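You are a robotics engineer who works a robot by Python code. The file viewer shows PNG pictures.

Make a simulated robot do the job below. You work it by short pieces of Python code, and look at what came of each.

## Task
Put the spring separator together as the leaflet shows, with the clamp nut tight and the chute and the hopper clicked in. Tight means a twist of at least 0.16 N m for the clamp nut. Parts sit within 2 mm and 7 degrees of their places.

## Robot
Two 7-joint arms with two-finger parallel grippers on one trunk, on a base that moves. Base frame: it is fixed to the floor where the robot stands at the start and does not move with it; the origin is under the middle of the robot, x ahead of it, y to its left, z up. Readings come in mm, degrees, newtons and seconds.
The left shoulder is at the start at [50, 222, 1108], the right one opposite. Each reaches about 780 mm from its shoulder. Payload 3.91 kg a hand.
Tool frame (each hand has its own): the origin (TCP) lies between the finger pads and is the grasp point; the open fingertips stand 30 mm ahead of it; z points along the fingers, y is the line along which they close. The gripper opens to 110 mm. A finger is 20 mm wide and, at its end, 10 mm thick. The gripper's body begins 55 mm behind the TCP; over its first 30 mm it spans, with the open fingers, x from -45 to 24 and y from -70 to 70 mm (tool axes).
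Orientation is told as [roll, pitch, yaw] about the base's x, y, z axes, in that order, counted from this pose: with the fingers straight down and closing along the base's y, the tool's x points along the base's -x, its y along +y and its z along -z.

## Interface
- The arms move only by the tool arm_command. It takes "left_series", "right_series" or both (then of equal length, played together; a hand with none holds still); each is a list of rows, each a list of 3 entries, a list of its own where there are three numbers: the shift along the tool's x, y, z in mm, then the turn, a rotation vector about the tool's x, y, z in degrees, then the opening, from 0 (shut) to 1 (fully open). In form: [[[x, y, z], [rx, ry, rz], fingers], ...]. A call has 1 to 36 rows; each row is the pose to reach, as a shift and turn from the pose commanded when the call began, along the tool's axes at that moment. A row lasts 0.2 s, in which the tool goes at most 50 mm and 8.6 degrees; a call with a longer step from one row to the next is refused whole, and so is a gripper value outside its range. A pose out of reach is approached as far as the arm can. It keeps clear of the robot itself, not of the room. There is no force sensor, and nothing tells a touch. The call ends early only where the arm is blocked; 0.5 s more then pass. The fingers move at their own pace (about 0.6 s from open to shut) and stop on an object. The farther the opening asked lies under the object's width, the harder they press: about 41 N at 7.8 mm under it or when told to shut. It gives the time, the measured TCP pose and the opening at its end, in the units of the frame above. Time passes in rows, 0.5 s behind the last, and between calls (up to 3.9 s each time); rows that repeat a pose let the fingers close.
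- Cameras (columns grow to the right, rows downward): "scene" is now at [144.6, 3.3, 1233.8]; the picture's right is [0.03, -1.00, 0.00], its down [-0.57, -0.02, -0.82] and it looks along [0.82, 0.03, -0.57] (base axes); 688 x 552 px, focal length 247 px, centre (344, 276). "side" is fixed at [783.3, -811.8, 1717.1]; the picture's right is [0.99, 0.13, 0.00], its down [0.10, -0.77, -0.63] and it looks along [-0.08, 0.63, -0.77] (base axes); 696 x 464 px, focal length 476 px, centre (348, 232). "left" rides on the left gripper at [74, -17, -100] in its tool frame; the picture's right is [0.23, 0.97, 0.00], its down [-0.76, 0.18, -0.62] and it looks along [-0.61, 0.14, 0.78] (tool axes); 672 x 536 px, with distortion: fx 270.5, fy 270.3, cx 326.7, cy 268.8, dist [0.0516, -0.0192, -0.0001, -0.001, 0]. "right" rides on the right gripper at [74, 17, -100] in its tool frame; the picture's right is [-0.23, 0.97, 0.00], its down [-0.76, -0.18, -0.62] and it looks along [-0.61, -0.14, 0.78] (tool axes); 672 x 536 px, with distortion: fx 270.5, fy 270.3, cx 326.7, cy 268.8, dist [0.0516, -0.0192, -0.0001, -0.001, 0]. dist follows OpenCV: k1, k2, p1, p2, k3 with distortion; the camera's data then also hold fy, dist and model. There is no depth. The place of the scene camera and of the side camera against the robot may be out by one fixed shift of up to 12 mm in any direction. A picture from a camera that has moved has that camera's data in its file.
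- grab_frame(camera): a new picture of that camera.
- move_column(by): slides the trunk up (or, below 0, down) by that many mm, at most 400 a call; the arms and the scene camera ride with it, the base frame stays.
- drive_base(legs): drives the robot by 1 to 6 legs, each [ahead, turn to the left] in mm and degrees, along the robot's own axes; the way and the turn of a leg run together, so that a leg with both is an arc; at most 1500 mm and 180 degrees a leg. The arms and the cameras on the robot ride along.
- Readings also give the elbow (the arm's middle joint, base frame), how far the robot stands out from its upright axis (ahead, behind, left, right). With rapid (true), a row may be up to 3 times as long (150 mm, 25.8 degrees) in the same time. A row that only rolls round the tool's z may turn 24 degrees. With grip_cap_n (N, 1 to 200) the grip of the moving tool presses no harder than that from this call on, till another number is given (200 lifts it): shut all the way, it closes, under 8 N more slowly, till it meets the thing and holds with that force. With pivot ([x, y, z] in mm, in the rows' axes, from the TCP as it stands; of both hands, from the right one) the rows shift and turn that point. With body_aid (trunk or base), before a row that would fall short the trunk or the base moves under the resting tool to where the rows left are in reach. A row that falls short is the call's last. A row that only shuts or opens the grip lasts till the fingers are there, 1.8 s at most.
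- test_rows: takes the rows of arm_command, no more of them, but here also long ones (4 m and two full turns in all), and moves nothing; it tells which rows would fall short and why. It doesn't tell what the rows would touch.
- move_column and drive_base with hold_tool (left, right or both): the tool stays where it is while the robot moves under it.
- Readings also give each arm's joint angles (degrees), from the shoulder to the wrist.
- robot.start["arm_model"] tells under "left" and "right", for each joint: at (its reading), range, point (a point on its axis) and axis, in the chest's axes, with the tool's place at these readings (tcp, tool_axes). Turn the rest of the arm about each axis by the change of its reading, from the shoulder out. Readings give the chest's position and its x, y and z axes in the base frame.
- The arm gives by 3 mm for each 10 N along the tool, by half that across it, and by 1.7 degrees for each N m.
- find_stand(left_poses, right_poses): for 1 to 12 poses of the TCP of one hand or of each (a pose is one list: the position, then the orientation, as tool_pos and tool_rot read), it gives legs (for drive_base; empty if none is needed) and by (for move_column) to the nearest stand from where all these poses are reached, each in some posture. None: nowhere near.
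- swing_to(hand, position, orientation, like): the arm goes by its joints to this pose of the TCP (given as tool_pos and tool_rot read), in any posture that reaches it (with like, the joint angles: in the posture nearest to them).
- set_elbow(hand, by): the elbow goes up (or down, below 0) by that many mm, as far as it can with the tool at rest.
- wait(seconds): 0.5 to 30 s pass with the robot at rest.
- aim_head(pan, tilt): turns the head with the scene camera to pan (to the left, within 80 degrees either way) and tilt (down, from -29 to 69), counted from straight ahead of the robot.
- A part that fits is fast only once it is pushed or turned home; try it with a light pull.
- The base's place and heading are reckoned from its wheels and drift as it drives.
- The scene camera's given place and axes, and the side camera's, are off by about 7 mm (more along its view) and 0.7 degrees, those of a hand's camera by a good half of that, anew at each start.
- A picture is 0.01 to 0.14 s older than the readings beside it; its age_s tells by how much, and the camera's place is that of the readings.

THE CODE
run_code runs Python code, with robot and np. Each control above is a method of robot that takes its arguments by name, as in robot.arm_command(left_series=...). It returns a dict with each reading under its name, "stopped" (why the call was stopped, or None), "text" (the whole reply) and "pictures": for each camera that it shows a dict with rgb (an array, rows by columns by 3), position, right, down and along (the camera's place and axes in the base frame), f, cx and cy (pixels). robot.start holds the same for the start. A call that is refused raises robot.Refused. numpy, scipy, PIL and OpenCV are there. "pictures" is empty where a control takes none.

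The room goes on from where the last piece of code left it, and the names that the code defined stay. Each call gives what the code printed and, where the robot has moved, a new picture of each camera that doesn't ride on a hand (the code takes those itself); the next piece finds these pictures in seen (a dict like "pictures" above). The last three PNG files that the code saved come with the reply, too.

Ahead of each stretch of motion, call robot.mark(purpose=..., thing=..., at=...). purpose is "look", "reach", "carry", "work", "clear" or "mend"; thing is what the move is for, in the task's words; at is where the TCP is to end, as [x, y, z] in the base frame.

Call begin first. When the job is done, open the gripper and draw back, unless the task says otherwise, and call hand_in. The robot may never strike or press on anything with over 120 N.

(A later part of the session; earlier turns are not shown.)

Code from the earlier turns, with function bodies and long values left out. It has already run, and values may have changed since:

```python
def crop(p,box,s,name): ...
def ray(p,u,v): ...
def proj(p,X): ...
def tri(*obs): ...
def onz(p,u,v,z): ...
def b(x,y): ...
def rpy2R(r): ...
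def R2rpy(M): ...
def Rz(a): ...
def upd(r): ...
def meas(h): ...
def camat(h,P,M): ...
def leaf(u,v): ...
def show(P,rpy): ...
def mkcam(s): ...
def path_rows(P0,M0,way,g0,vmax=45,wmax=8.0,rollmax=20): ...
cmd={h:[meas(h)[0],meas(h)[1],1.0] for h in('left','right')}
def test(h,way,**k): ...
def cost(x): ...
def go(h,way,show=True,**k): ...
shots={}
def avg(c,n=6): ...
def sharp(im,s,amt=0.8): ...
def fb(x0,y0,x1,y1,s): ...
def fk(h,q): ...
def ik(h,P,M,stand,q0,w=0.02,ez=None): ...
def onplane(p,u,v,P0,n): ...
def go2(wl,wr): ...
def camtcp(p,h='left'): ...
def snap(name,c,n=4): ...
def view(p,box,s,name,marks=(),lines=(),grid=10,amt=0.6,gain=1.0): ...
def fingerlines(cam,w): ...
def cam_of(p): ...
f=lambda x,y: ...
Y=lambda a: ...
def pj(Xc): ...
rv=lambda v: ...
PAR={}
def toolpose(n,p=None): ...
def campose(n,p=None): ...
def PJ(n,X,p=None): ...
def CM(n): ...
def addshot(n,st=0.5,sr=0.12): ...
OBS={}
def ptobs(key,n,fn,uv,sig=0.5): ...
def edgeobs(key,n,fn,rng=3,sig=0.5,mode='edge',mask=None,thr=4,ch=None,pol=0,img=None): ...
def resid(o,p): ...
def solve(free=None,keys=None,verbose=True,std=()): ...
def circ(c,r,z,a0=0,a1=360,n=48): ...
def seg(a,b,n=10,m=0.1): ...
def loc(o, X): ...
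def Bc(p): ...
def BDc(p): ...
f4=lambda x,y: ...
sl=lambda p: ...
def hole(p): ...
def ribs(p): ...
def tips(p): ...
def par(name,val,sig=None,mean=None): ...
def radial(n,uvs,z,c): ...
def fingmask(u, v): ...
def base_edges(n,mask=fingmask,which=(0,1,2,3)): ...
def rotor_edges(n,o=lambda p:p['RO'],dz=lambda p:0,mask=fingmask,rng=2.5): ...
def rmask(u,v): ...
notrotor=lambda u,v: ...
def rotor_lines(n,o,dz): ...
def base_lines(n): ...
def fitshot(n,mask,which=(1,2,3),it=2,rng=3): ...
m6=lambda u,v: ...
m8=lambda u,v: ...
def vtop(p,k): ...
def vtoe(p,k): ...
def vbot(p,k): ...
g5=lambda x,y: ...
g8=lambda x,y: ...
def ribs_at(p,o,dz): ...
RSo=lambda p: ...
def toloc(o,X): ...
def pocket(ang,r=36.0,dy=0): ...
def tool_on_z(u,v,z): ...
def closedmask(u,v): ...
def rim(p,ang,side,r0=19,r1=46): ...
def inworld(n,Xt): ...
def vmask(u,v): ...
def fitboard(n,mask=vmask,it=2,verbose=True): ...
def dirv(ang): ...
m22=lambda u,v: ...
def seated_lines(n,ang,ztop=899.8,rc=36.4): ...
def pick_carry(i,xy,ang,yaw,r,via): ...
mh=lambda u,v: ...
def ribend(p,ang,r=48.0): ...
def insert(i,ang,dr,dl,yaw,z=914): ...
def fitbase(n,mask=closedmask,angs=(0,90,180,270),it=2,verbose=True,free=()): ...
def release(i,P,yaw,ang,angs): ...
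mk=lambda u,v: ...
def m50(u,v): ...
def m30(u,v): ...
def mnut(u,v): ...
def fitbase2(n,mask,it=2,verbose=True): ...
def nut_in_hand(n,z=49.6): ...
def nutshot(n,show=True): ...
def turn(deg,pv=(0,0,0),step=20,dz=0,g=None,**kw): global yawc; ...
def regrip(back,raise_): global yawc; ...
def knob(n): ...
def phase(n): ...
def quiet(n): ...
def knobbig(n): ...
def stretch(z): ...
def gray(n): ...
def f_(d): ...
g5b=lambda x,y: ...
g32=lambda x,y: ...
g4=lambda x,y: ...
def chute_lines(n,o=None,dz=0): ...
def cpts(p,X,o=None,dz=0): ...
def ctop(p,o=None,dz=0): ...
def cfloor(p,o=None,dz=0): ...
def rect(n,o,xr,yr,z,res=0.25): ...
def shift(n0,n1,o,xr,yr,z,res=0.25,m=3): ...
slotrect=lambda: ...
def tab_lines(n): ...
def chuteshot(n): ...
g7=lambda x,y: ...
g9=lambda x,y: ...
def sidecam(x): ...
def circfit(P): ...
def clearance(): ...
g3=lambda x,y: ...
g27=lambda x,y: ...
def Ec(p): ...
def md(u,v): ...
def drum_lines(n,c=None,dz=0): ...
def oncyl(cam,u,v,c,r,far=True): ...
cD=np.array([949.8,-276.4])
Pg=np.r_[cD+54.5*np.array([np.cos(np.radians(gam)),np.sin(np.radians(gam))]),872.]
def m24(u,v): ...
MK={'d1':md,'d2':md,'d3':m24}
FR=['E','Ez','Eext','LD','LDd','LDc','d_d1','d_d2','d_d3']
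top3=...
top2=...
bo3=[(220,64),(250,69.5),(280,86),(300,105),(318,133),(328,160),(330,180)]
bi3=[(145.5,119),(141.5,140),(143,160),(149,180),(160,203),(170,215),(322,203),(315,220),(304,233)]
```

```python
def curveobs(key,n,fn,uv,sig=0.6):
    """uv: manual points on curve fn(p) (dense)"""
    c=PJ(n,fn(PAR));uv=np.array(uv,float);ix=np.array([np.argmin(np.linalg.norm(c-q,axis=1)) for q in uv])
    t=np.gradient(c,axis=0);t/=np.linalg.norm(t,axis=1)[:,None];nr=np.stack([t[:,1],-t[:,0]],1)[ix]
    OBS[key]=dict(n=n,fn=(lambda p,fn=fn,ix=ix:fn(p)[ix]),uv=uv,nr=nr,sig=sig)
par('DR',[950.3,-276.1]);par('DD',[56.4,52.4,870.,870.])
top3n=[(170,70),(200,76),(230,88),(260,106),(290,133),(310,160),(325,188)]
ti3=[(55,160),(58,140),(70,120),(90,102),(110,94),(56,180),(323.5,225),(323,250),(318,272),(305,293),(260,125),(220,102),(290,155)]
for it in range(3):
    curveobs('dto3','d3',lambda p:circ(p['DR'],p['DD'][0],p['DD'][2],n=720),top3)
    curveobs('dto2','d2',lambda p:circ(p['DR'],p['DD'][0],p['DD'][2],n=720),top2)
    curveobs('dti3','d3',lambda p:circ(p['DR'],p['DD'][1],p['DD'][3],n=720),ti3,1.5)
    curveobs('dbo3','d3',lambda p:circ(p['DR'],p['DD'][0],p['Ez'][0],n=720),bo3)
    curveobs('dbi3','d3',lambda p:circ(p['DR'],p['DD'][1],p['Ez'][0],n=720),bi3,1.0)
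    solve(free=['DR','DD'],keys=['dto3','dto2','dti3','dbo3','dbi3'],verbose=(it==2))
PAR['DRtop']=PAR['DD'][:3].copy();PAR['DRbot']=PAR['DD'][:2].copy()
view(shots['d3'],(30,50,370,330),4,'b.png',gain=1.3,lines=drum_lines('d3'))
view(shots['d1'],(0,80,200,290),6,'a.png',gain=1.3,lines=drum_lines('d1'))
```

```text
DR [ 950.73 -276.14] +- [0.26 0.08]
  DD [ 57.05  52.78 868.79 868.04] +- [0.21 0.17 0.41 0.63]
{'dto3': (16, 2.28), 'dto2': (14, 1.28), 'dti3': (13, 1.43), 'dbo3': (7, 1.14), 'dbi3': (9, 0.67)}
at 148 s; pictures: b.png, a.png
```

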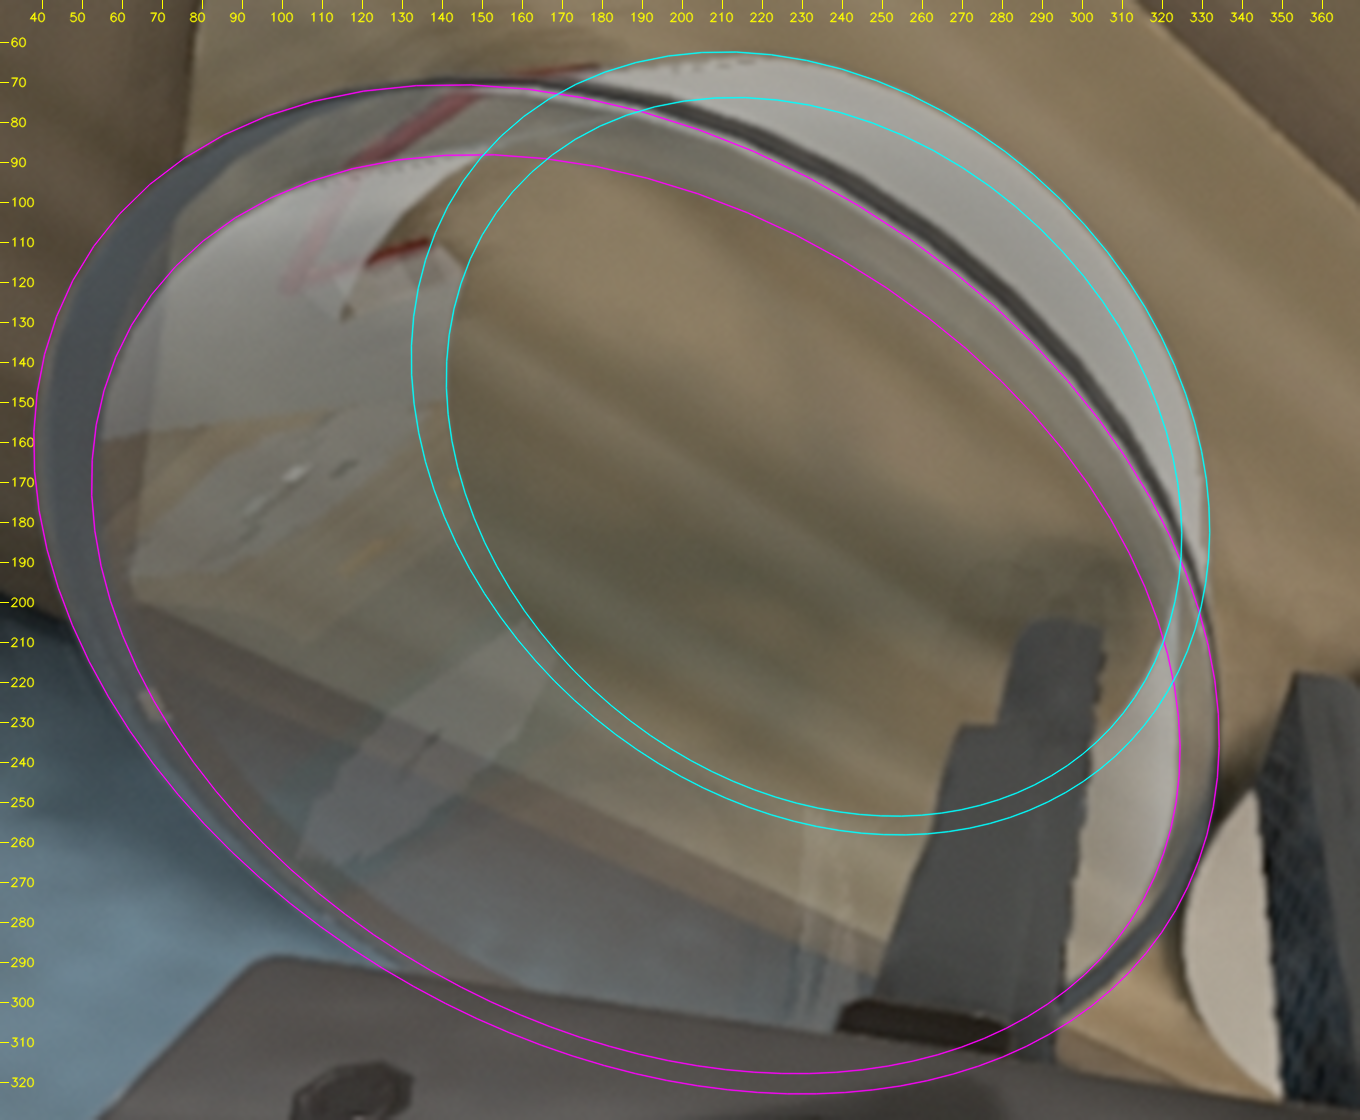

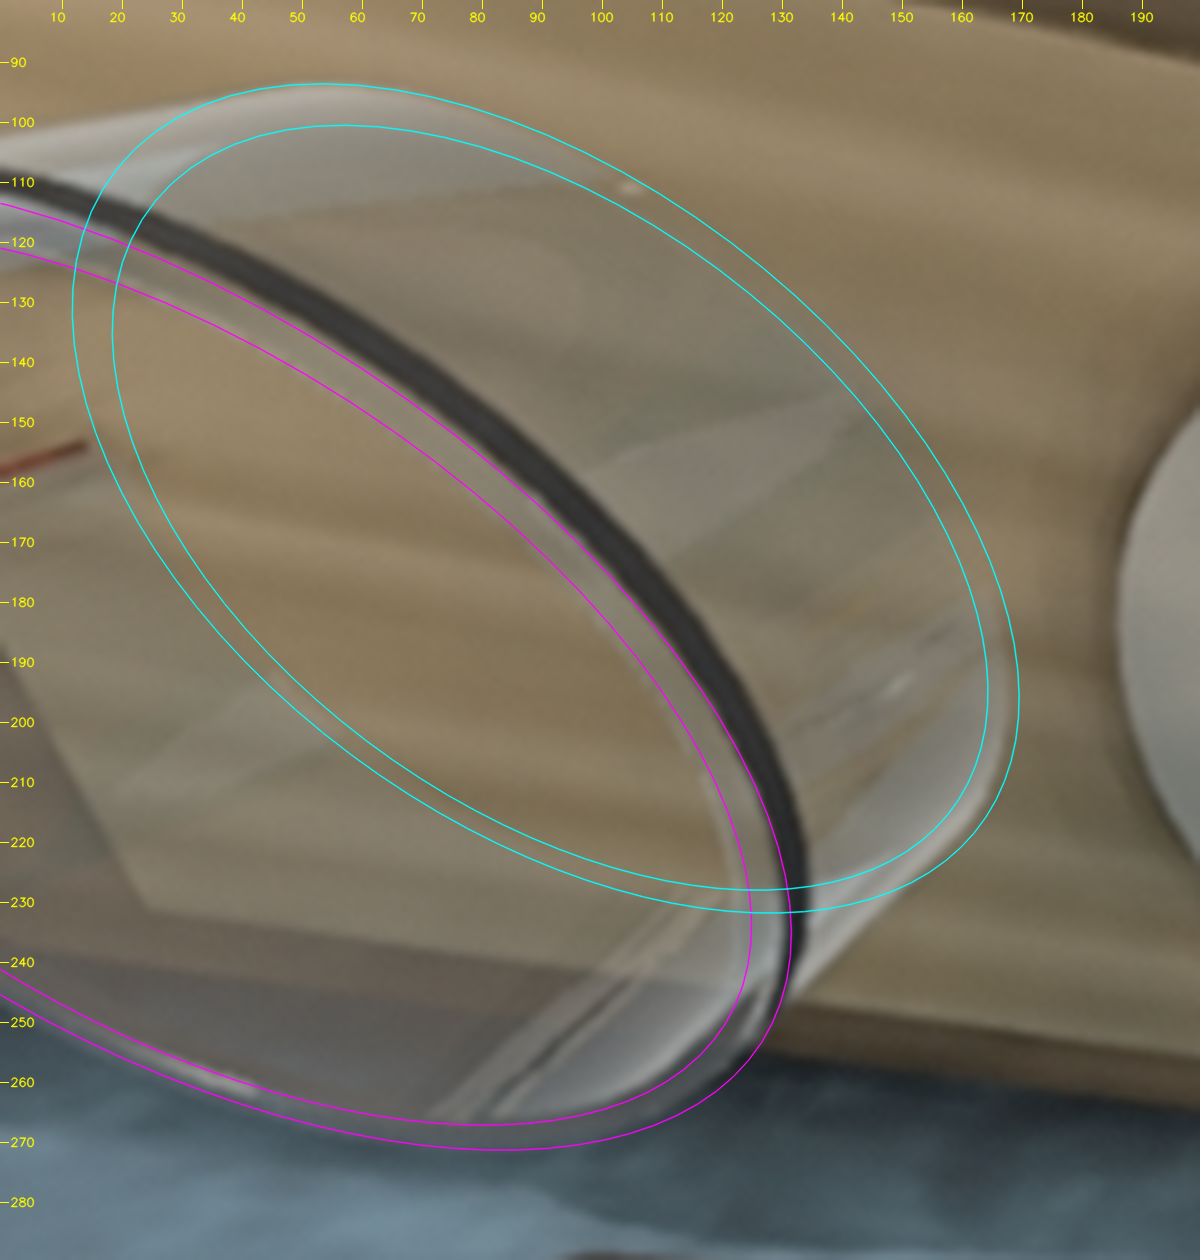

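```python
yawD=66.2
cT=np.array([-1.0,-54.5,0]);B3=np.r_[PAR['B'][:2],0]
def drumP(z,yaw=None,ct=None):
    yaw=yawD if yaw is None else yaw;ct=cT if ct is None else ct
    P=B3-Y(yaw)@ct;P[2]=z;return P
way=[(Pg+[0,0,22],Y(30),0,22),(Pg+[-6,14,62],Y(31),0,40),((865,-85,985),Y(38),0),((715,85,1010),Y(52),0),(drumP(1008)+[40,-3,2],Y(64),0),(drumP(1002),Y(yawD),0,25),(drumP(974),Y(yawD),0,15)]
print(drumP(974));r=test('left',way)
```

```text
[498.14243882 159.86080305 974.        ]
22 rows: every row is in reach
at 148 s; pictures: scene, side
```

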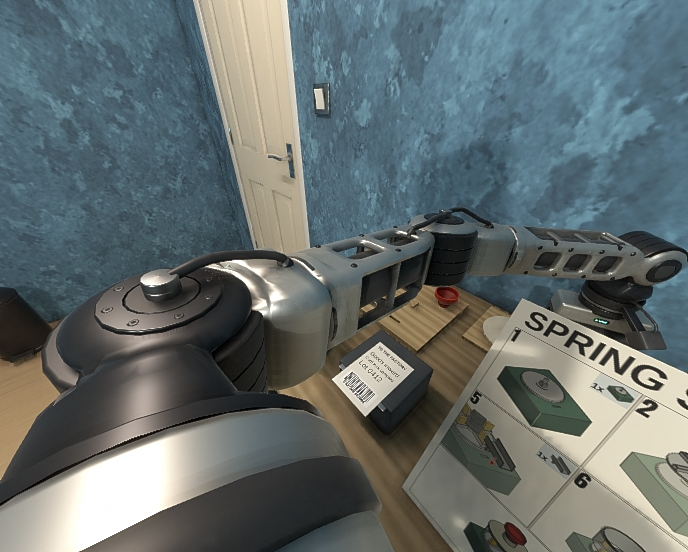

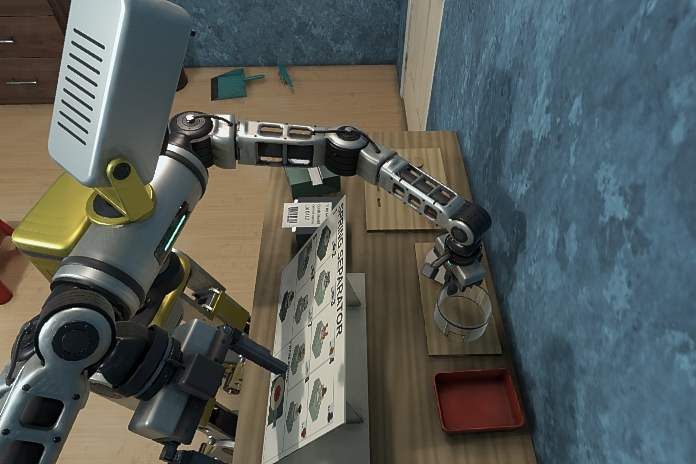

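```python
robot.mark(purpose='carry',thing='drum',at=drumP(923).round(1).tolist())
go('left',way)
snap('d5','left');addshot('d5')
def dl_tool(n,ct=None,zb=64.6,zt=2.8):
    ct=cT if ct is None else ct;L=[]
    for r,z,col in [(56.5,zt,(255,0,255)),(52.5,zt,(255,0,255)),(56.5,zb,(0,255,255)),(52.5,zb,(0,255,255))]:
        L.append((PJ('tool',circ(ct,r,z,n=90)),col))
    return L
view(shots['d5'],(0,0,672,400),2,'a.png',gain=1.2)
view(shots['d5'],(30,30,370,330),4,'b.png',gain=1.3,lines=dl_tool('d5'))
```

```text
left t 152.4 pos [498.4 159.7 974.7] err [ 0.3 -0.2  0.7] rot [0.2, 0.1, 66.3] rerr [-0.01  0.22  0.1 ] w 4.0 q [81.8, 135.3, -76.7, 124.8, 99.1, -92.8, 61.7] elbow [210.9, 116.8, 1147.9]
at 152 s; pictures: scene, side, a.png, b.png
```

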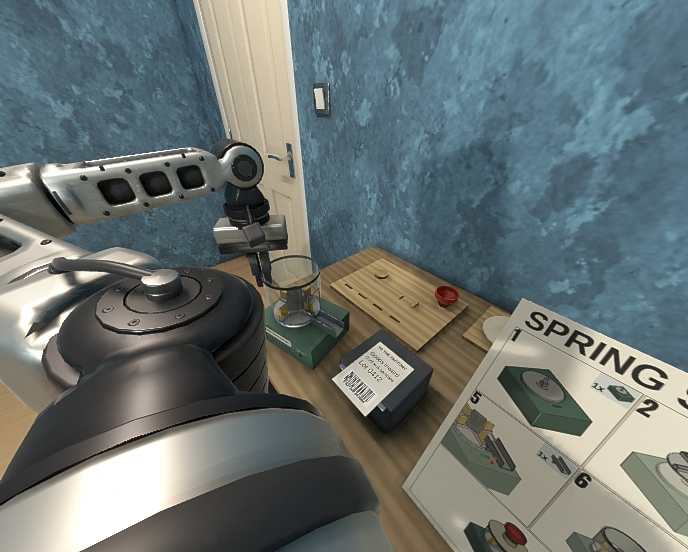

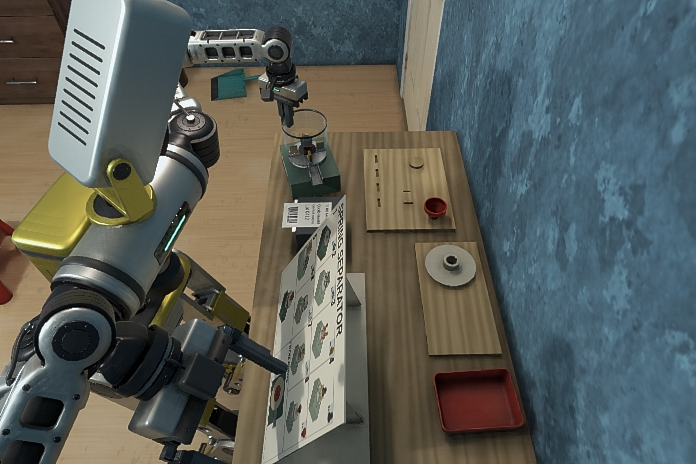

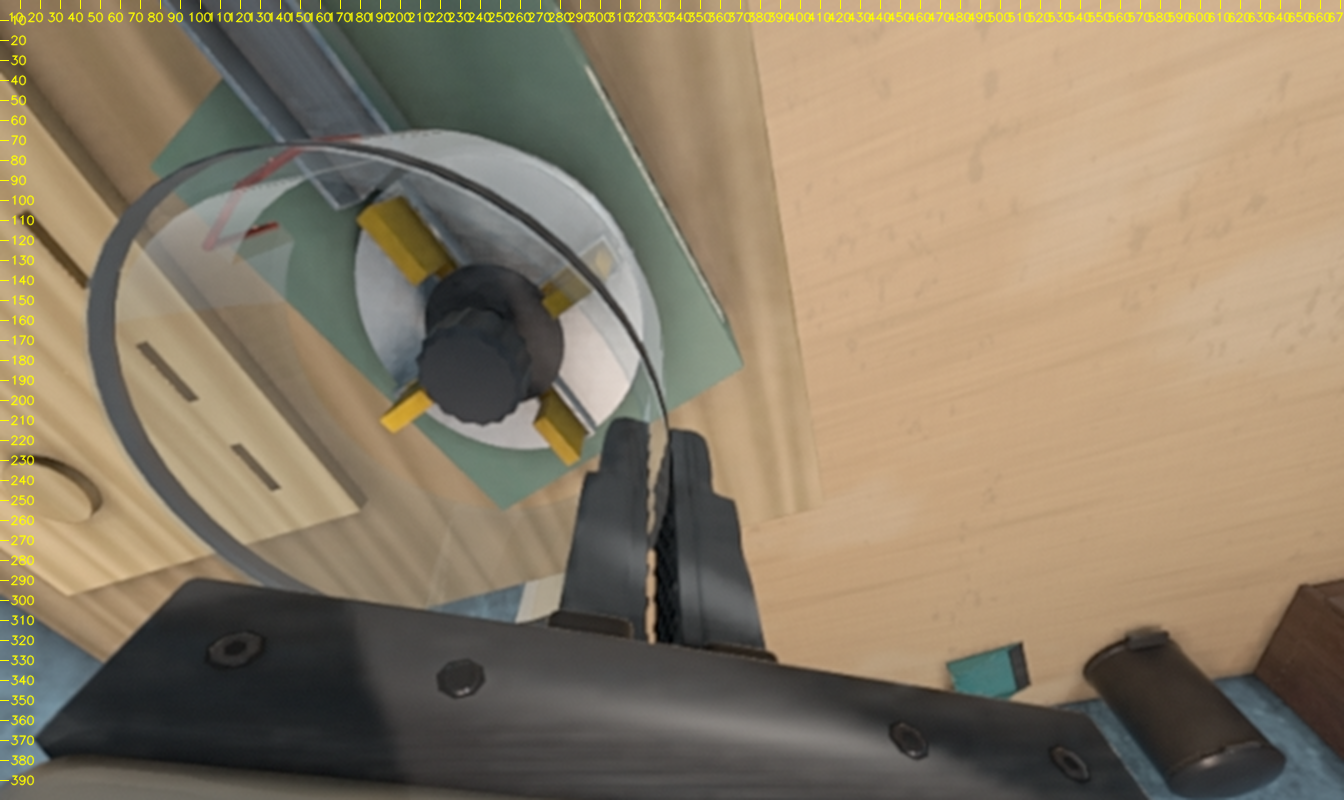

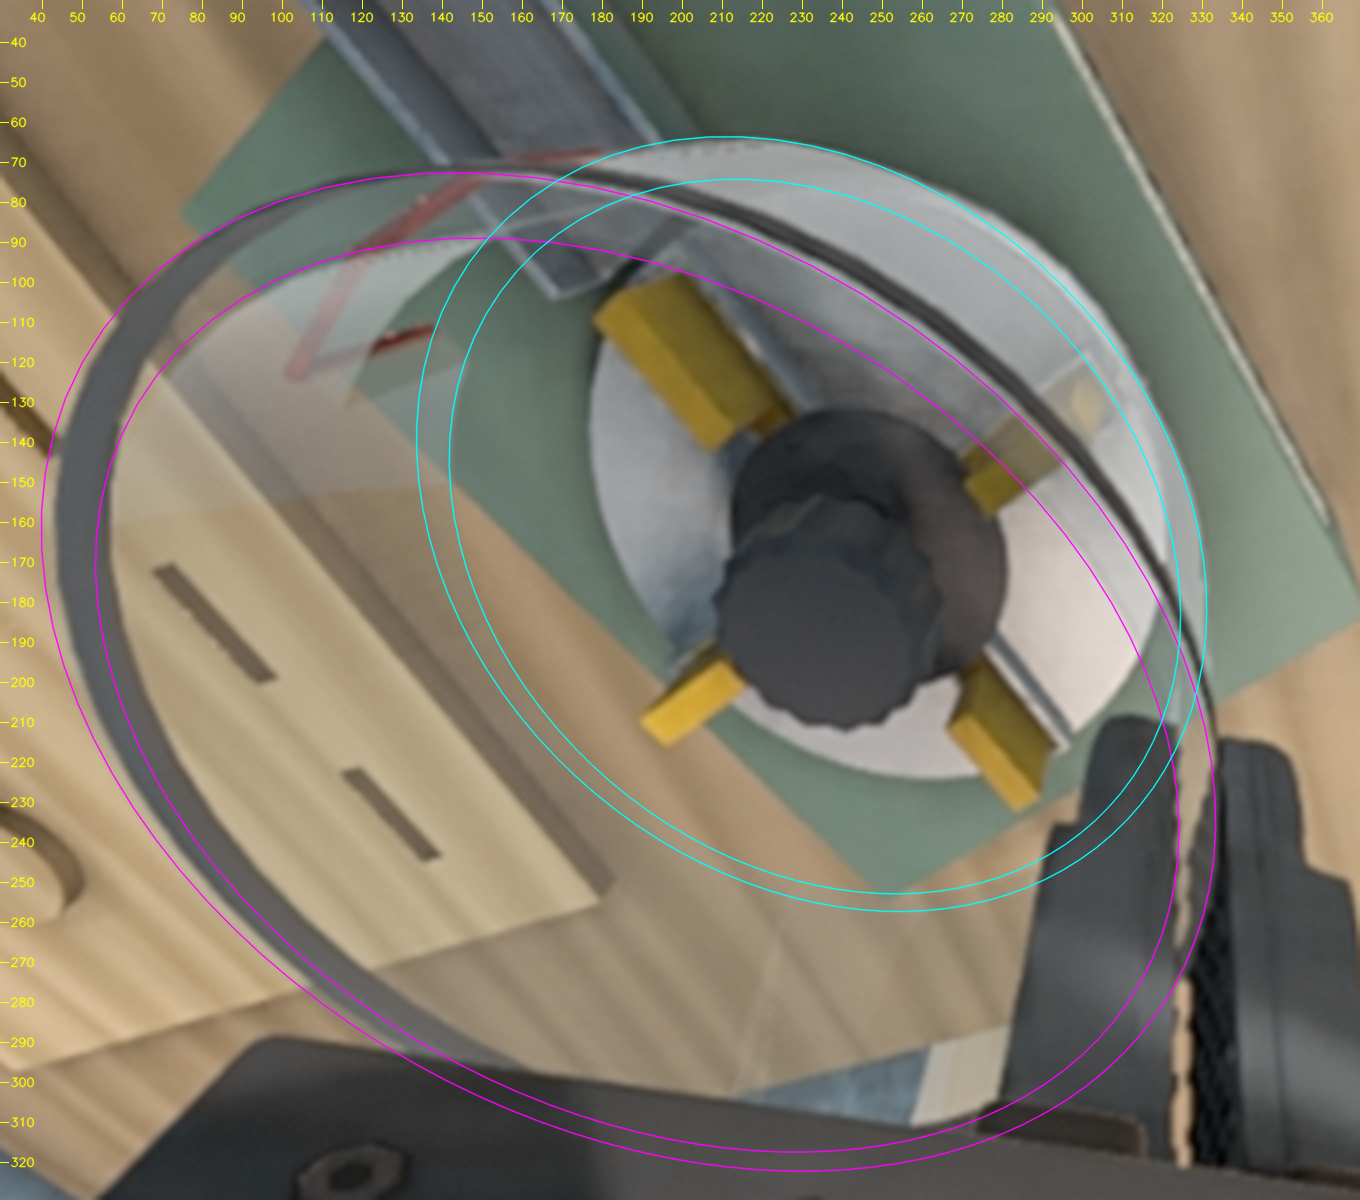

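```python
def m4(u,v): return v<288+(u-100)*0.148-4 and not(v>204 and 295-(v-204)*.3<u<360+(v-204)*.4)
fitbase2('d5',m4)
cm=CM('tool')
def oncyl_t(u,v,r,ct=cT):
    return oncyl(cm,u,v,ct,r)
for nm,uv in dict(redBotA=(179.5,67.3),redBotB=(137.7,111.5),redTopB=(103,124),redTopA=(149,73),inBotB=(146,120)).items():
    z=onz(cm,*uv,64.6)
    print(nm,oncyl_t(*uv,56.7),'onz',z,np.linalg.norm(z[:2]-cT[:2]).round(1),np.degrees(np.arctan2(z[1]-cT[1],z[0]-cT[0])).round(1))
P,M=toolpose('d5');print('axis in tool',M.T@(np.r_[PAR['B'][:2],870]-P),'chute dir in tool',np.degrees(np.arctan2(*(M.T@[np.cos(np.radians(-67.46)),np.sin(np.radians(-67.46)),0])[[1,0]])))
view(shots['d5'],(70,0,390,270),4,'a.png',gain=1.3,lines=base_lines('d5')+[PJ('d5',circ(PAR['B'],49.9,870.5))])
```

```text
d5 [-0.31 -0.52  0.82 -0.07 -0.02 -0.06] {'Be1': (12, 0.17), 'Be2': (10, 0.12), 'Be3': (8, 0.12)}
redBotA (array([ 50. , -79.2,  56.3]), -25.9) onz [ 48.8 -82.6  64.6] 57.2 -29.4
redBotB (array([  24.6, -105.1,   64.4]), -63.2) onz [  24.5 -105.2   64.6] 56.8 -63.3
redTopB (array([  24. , -105.4,   36.5]), -63.8) onz [  14.  -123.8   64.6] 70.9 -77.8
redTopA (array([ 48.3, -82.6,  35.5]), -29.7) onz [ 43.  -96.8  64.6] 61.0 -43.9
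inBotB (array([  17.7, -108. ,   76.5]), -70.8) onz [  21.4 -101.8   64.6] 52.3 -64.7
axis in tool [ -1.76284576 -54.49576131 104.85919757] chute dir in tool -46.40095011435023
at 152 s; pictures: a.png
```

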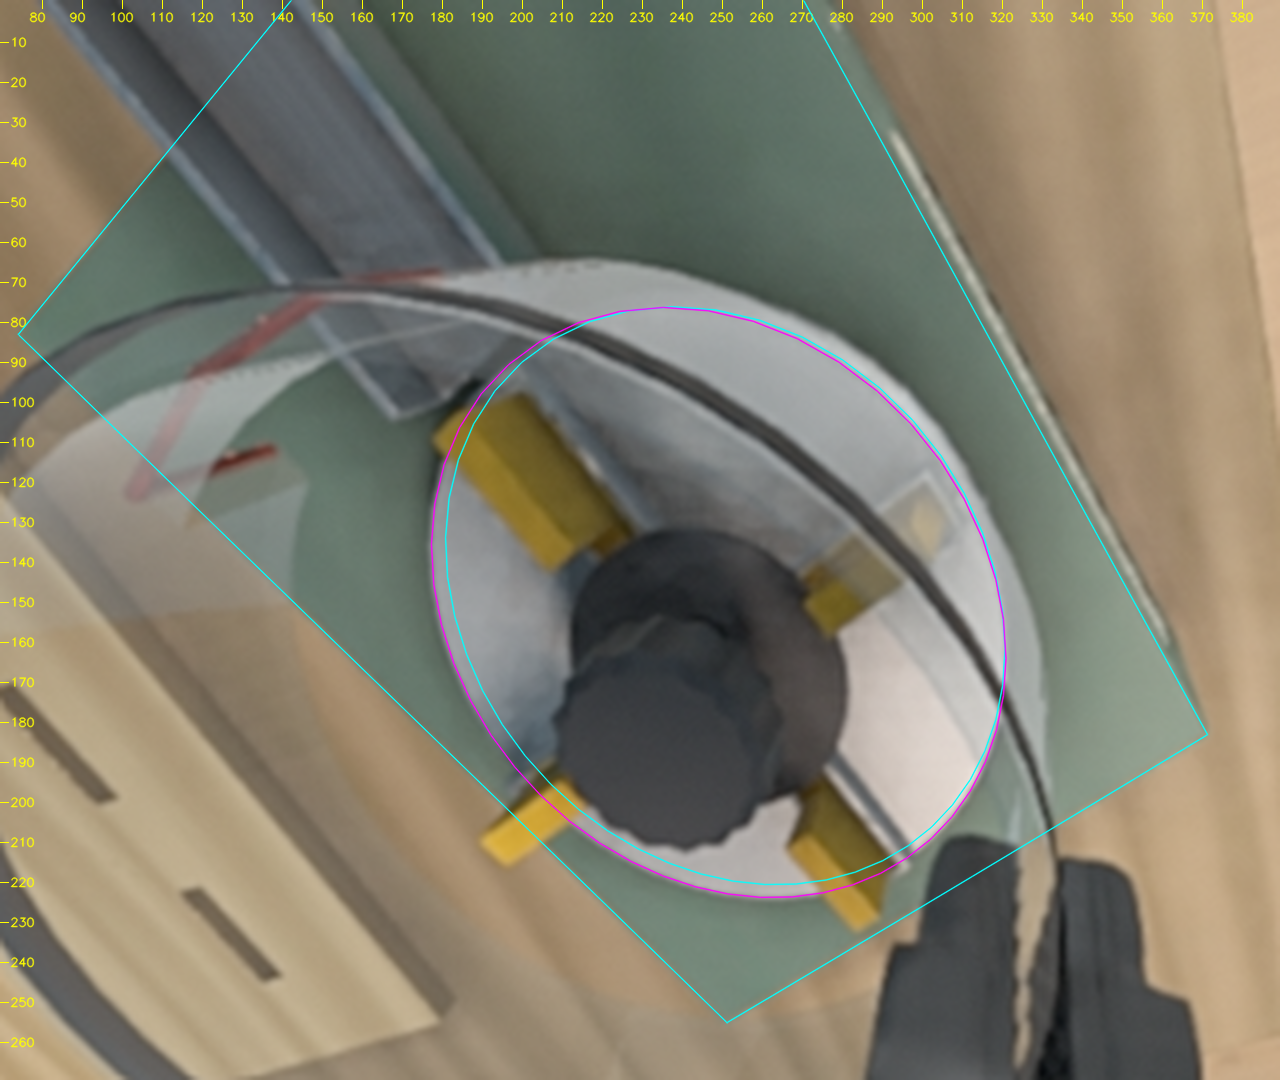

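```python
par('cTd',[-1.0,-54.5]);par('cTr',[56.5,52.5])
for it in range(2):
    edgeobs('tb_o','tool',lambda p:circ(p['cTd'],p['cTr'][0],64.6,-5,75,30),rng=2.5,sig=0.4,img='d5',thr=2,mask=m4)
    edgeobs('tb_i','tool',lambda p:circ(p['cTd'],p['cTr'][1],64.6,-190,-68,40),rng=3,sig=0.4,img='d5',thr=1,mask=m4)
    solve(free=['cTd','cTr'],keys=['tb_o','tb_i'],verbose=(it==1))
P,M=toolpose('d5');ax=M.T@(np.r_[PAR['B'][:2],860]-P)
cT=np.r_[(PAR['cTd']+np.array([-1.2,-54.5]))/2,0]
corr=Y(yawD)@np.r_[ax[:2]-cT[:2],0];print('corr',corr)
assert np.linalg.norm(corr)<2
Pd=cmd['left'][0]+corr
def dz(z): return np.r_[Pd[:2],z]
go('left',[(dz(944),Y(yawD),0,15),(dz(928),Y(yawD),0,8),(dz(921.3),Y(yawD),0,3.5)])
snap('d6','left');addshot('d6');fitbase2('d6',m4)
print('tcp z',toolpose('d6')[0])
view(shots['d6'],(0,0,420,330),3,'a.png',gain=1.2)
view(shots['d6'],(30,30,370,330),4,'b.png',gain=1.3,lines=dl_tool('d6')+base_lines('d6'))
```

```text
cTd [  0.87 -52.83] +- [0.49 0.42]
  cTr [54.61 53.4 ] +- [0.55 0.43]
{'tb_o': (30, 0.93), 'tb_i': (36, 1.77)}
corr [1.40279243 1.13935362 0.        ]
left t 154.3 pos [500.6 161.8 925.1] err [1.1 0.8 3.8] rot [0.1, 0.2, 66.2] rerr [-0.14  0.17 -0.  ] w 4.0 q [82.5, 134.7, -87.9, 125.2, 92.6, -84.4, 61.7] elbow [218.0, 119.6, 1140.8]
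d6 [ 0.44  0.18  0.42 -0.01 -0.08  0.04] {'Be2': (6, 0.07)}
tcp z [499.98195952 161.18004402 921.716914  ]
at 154 s; pictures: scene, side, a.png, b.png
```

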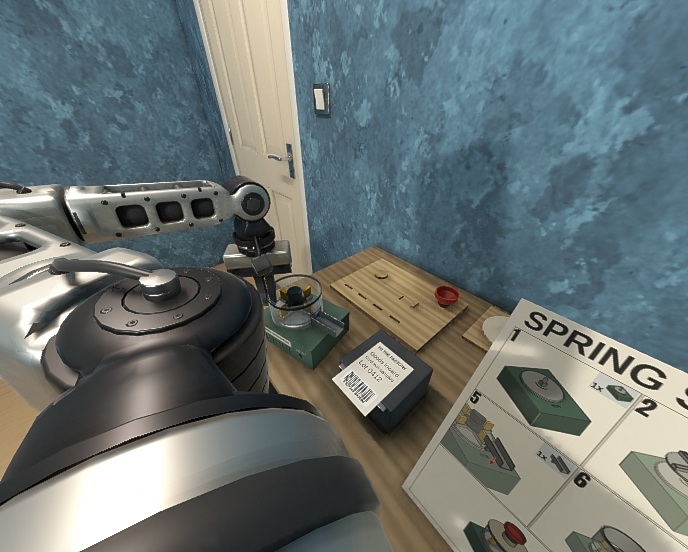

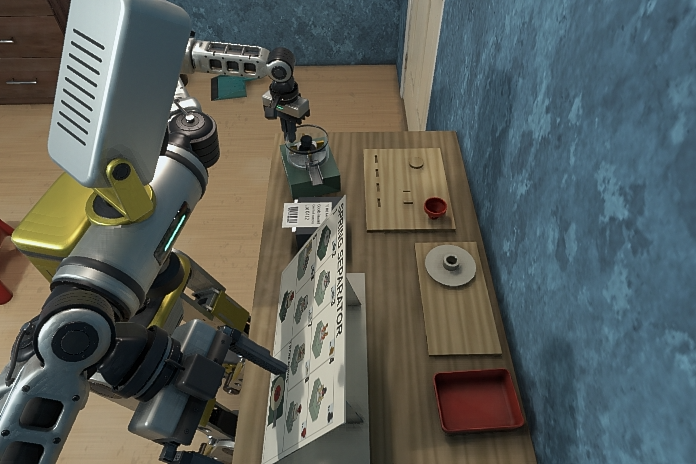

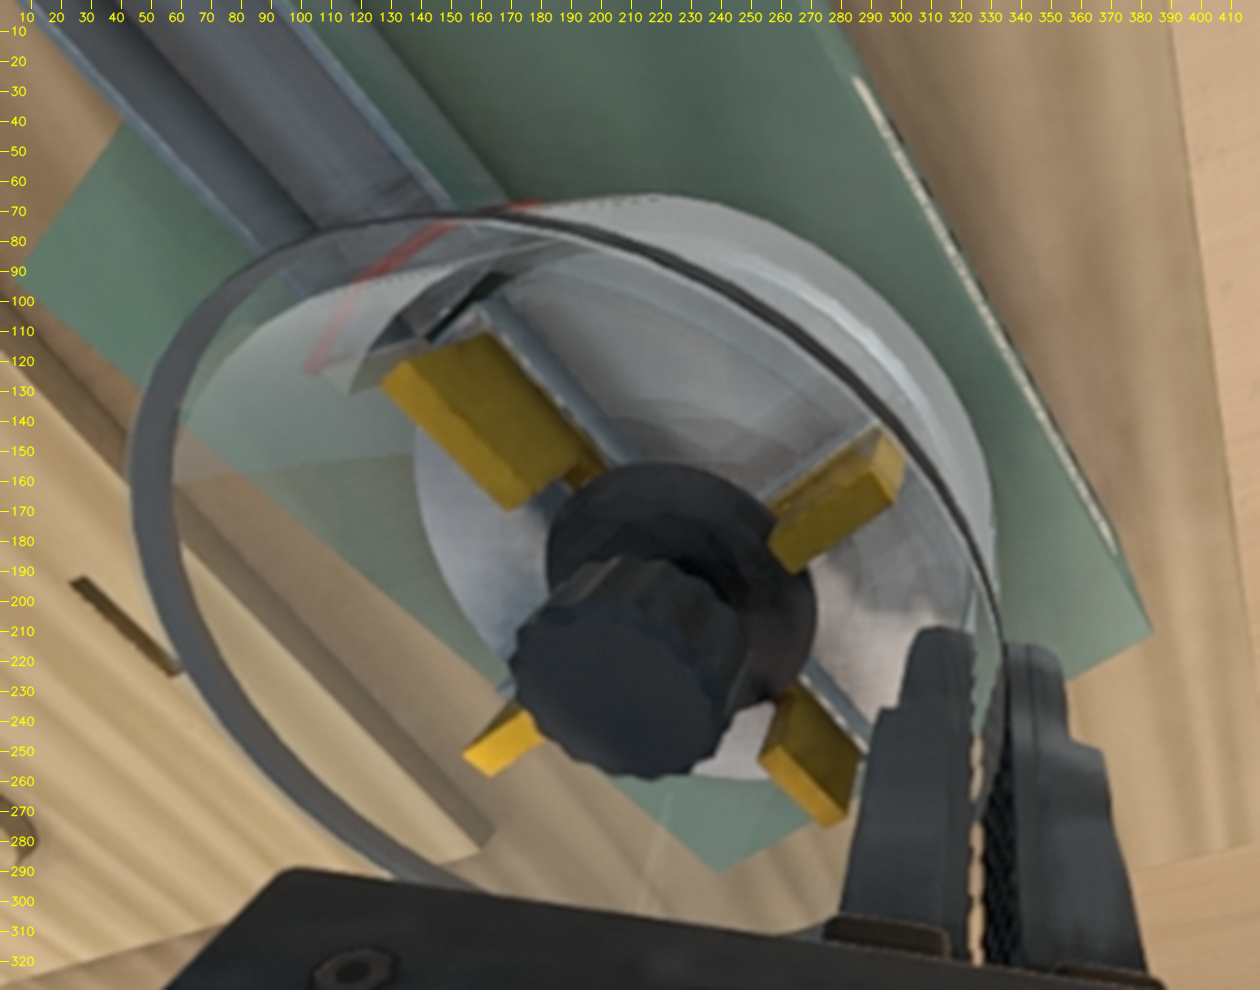

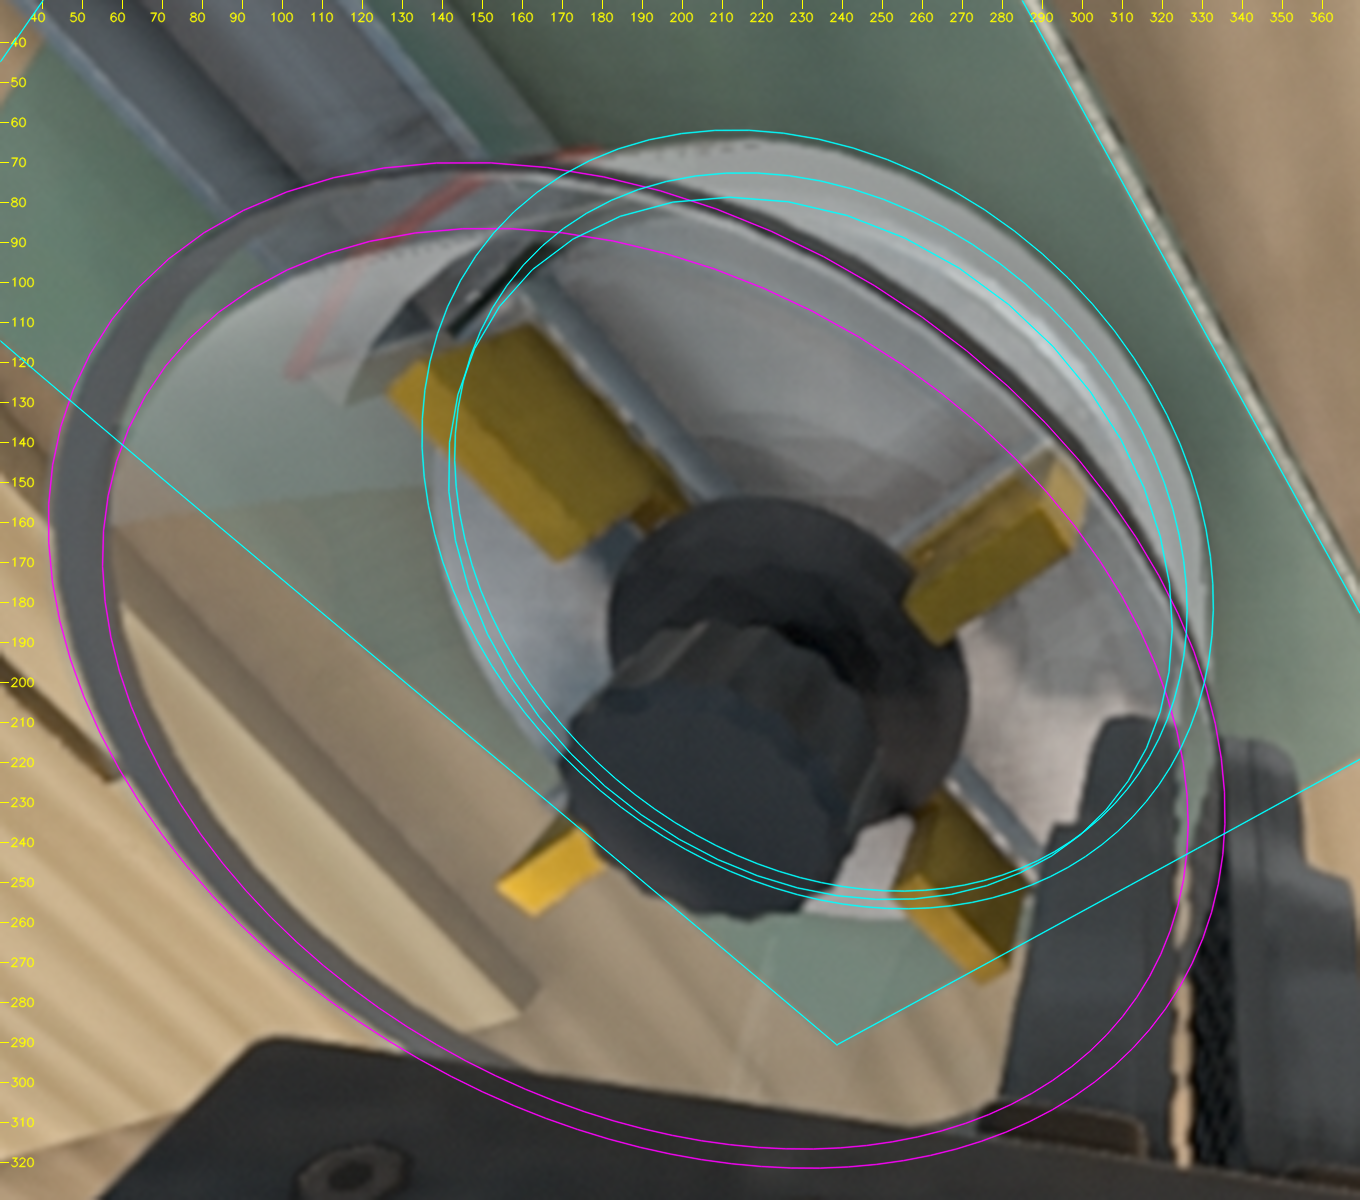

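```python
for k in [k for k in OBS if OBS[k]['n']=='d6']: OBS.pop(k)
par('d_d6',[0.5,0.5,2.5,0,0,0],[1.5,1.5,2.5,.3,.3,.3])
n='d6'
for it in range(3):
    for i in (1,2,3):
        edgeobs(f'Be{i}{n}',n,lambda p,i=i:seg(Bc(p)[i],Bc(p)[(i+1)%4],40,0.02),rng=3,sig=0.35,mask=lambda u,v:m4(u,v) and np.linalg.norm(onz(CM(n),u,v,871)[:2]-PAR['B'][:2])>56 and np.linalg.norm(onz(CM(n),u,v,915)[:2]-PAR['B'][:2])>25,ch=[-1,1,0],thr=1.0)
    edgeobs('Be0'+n,n,lambda p:seg(Bc(p)[0],Bc(p)[1],40,0.02),rng=3,sig=0.35,mask=lambda u,v:m4(u,v),ch=[-1,1,0],thr=1.5)
    keys=[k for k in OBS if OBS[k]['n']==n]
    solve(free=['d_d6'],keys=keys,verbose=(it==2))
P,M=toolpose('d6');print(P,'axis in tool',M.T@(np.r_[PAR['B'][:2],858.2]-P))
for k in keys: print(k,OBS[k]['uv'][[0,-1]].round())
cT=np.array([-1.2,-54.5,0])
view(shots['d6'],(0,0,400,310),3.4,'b.png',gain=1.3,lines=base_lines('d6')[:4]+[PJ('d6',circ(PAR['B'],56.5,858.2,n=90)),(PJ('d6',circ(PAR['B'],56.5,920,n=90)),(255,255,0)),(PJ('d6',circ(PAR['B'],49.9,870.5,n=90)),(0,255,0))],marks=[OBS[k]['uv'] for k in keys])
d=np.abs(shots['d6']['img']-shots['d5']['img'])
view(shots['d6'],(130,50,340,200),6,'a.png',gain=1.3)
```

```text
d_d6 [-0.12  1.35 -0.97 -0.03 -0.54 -0.11] +- [0.22 0.36 0.36 0.16 0.19 0.11]
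{'Be1d6': (16, 1.05), 'Be2d6': (24, 0.29), 'Be0d6': (26, 0.93), 'Be3d6': (1, 0.61)}
[499.42873357 162.35213667 920.3299923 ] axis in tool [  1.89984649 -53.7848303   62.59820042]
Be1d6 [[382. 212.]
 [241. 290.]]
Be2d6 [[236. 288.]
 [  6.  94.]]
Be0d6 [[282.  18.]
 [383. 207.]]
Be3d6 [[34. 31.]
 [34. 31.]]
at 154 s; pictures: b.png, a.png
```

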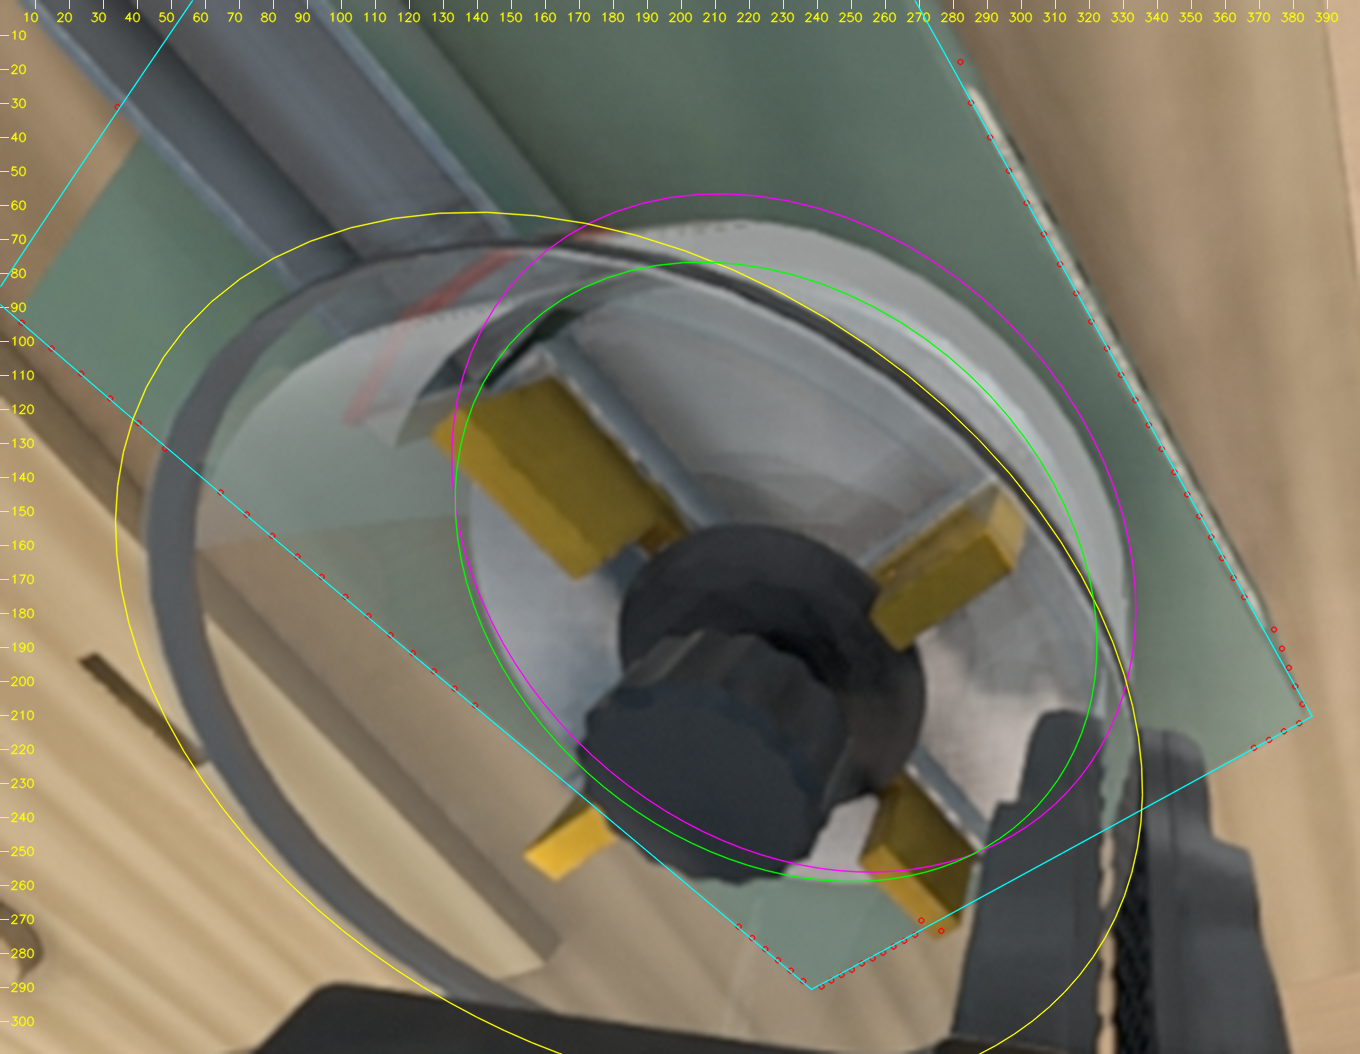

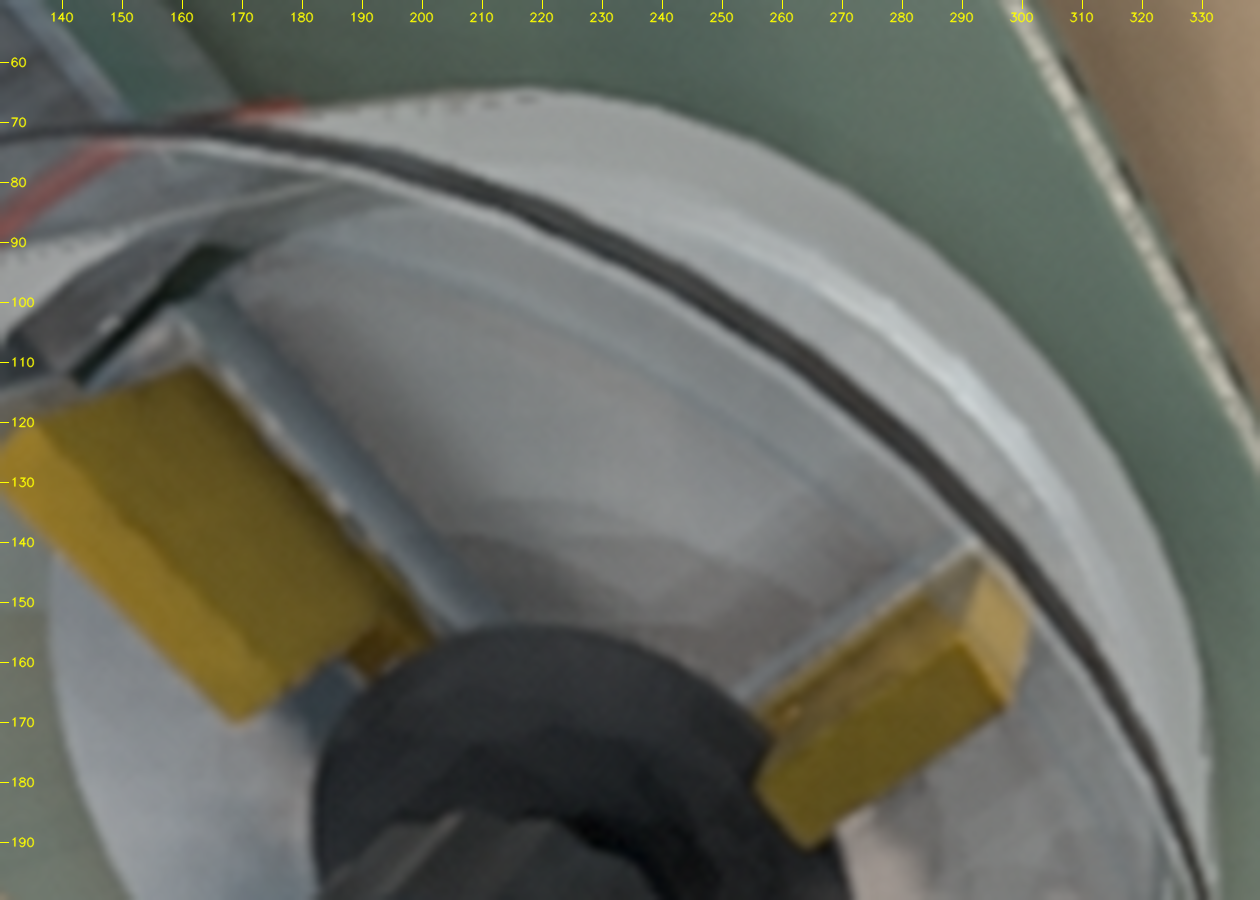

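```python
for k in [k for k in OBS if OBS[k]['n']=='d6']: OBS.pop(k)
par('d_d6',[0.5,0.5,2.5,0,0,0],[1.5,1.5,2.5,.25,.25,.25])
print(PJ('d6',Bc(PAR)))
ptobs('cor6','d6',lambda p:Bc(p)[[2,3]],[[239,290.5],[5,92]],1.0)
solve(free=['d_d6'],keys=['cor6']);OBS.pop('cor6')
mm=lambda u,v:m4(u,v) and np.linalg.norm(onz(CM(n),u,v,871)[:2]-PAR['B'][:2])>56 and np.linalg.norm(onz(CM(n),u,v,915)[:2]-PAR['B'][:2])>25 and not(255<u<290 and 240<v<280)
for it in range(3):
    for i in (1,2):
        edgeobs(f'Be{i}{n}',n,lambda p,i=i:seg(Bc(p)[i],Bc(p)[(i+1)%4],40,0.02),rng=3,sig=0.35,mask=mm,ch=[-1,1,0],thr=1.0)
    edgeobs(f'Be3{n}',n,lambda p:seg(Bc(p)[3],Bc(p)[0],60,0.01),rng=3,sig=0.35,mask=lambda u,v:u<39 and v>44,ch=[-1,1,0],thr=1.0)
    edgeobs('rd'+n,n,lambda p:circ(p['B'],49.9,870.5,n=120),rng=3,sig=0.35,mask=lambda u,v:(u<168 and 148<v<215) or (234<u<256 and v>250),thr=2.0)
    keys=[k for k in OBS if OBS[k]['n']==n]
    solve(free=['d_d6'],keys=keys,verbose=(it==2))
P,M=toolpose('d6');print(P,'axis in tool',M.T@(np.r_[PAR['B'][:2],858.2]-P))
view(shots['d6'],(0,0,400,310),3.4,'b.png',gain=1.3,lines=base_lines('d6')[:4]+[PJ('d6',circ(PAR['B'],56.5,858.2,n=90)),(PJ('d6',circ(PAR['B'],56.5,920,n=90)),(255,255,0)),(PJ('d6',circ(PAR['B'],49.9,870.5,n=90)),(0,255,0))],marks=[OBS[k]['uv'] for k in keys])
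```

```text
[[ 180.90842438 -150.86747699]
 [ 384.53957028  208.75724283]
 [ 239.22616208  288.82770268]
 [   2.33801043   87.78227874]]
  d_d6 [-0.02 -0.97  2.66 -0.09 -0.01 -0.05] +- [0.87 0.68 1.01 0.23 0.24 0.21]
{'cor6': (2, 0.29)}
  d_d6 [-0.42 -1.07  2.53 -0.1   0.04 -0.09] +- [0.22 0.31 0.26 0.14 0.13 0.09]
{'Be1d6': (10, 0.05), 'Be2d6': (25, 0.09), 'Be3d6': (16, 0.05), 'rdd6': (22, 0.14)}
[499.12772123 159.92635082 923.83410725] axis in tool [ -0.74747585 -53.61763018  65.63807866]
at 154 s; pictures: b.png
```

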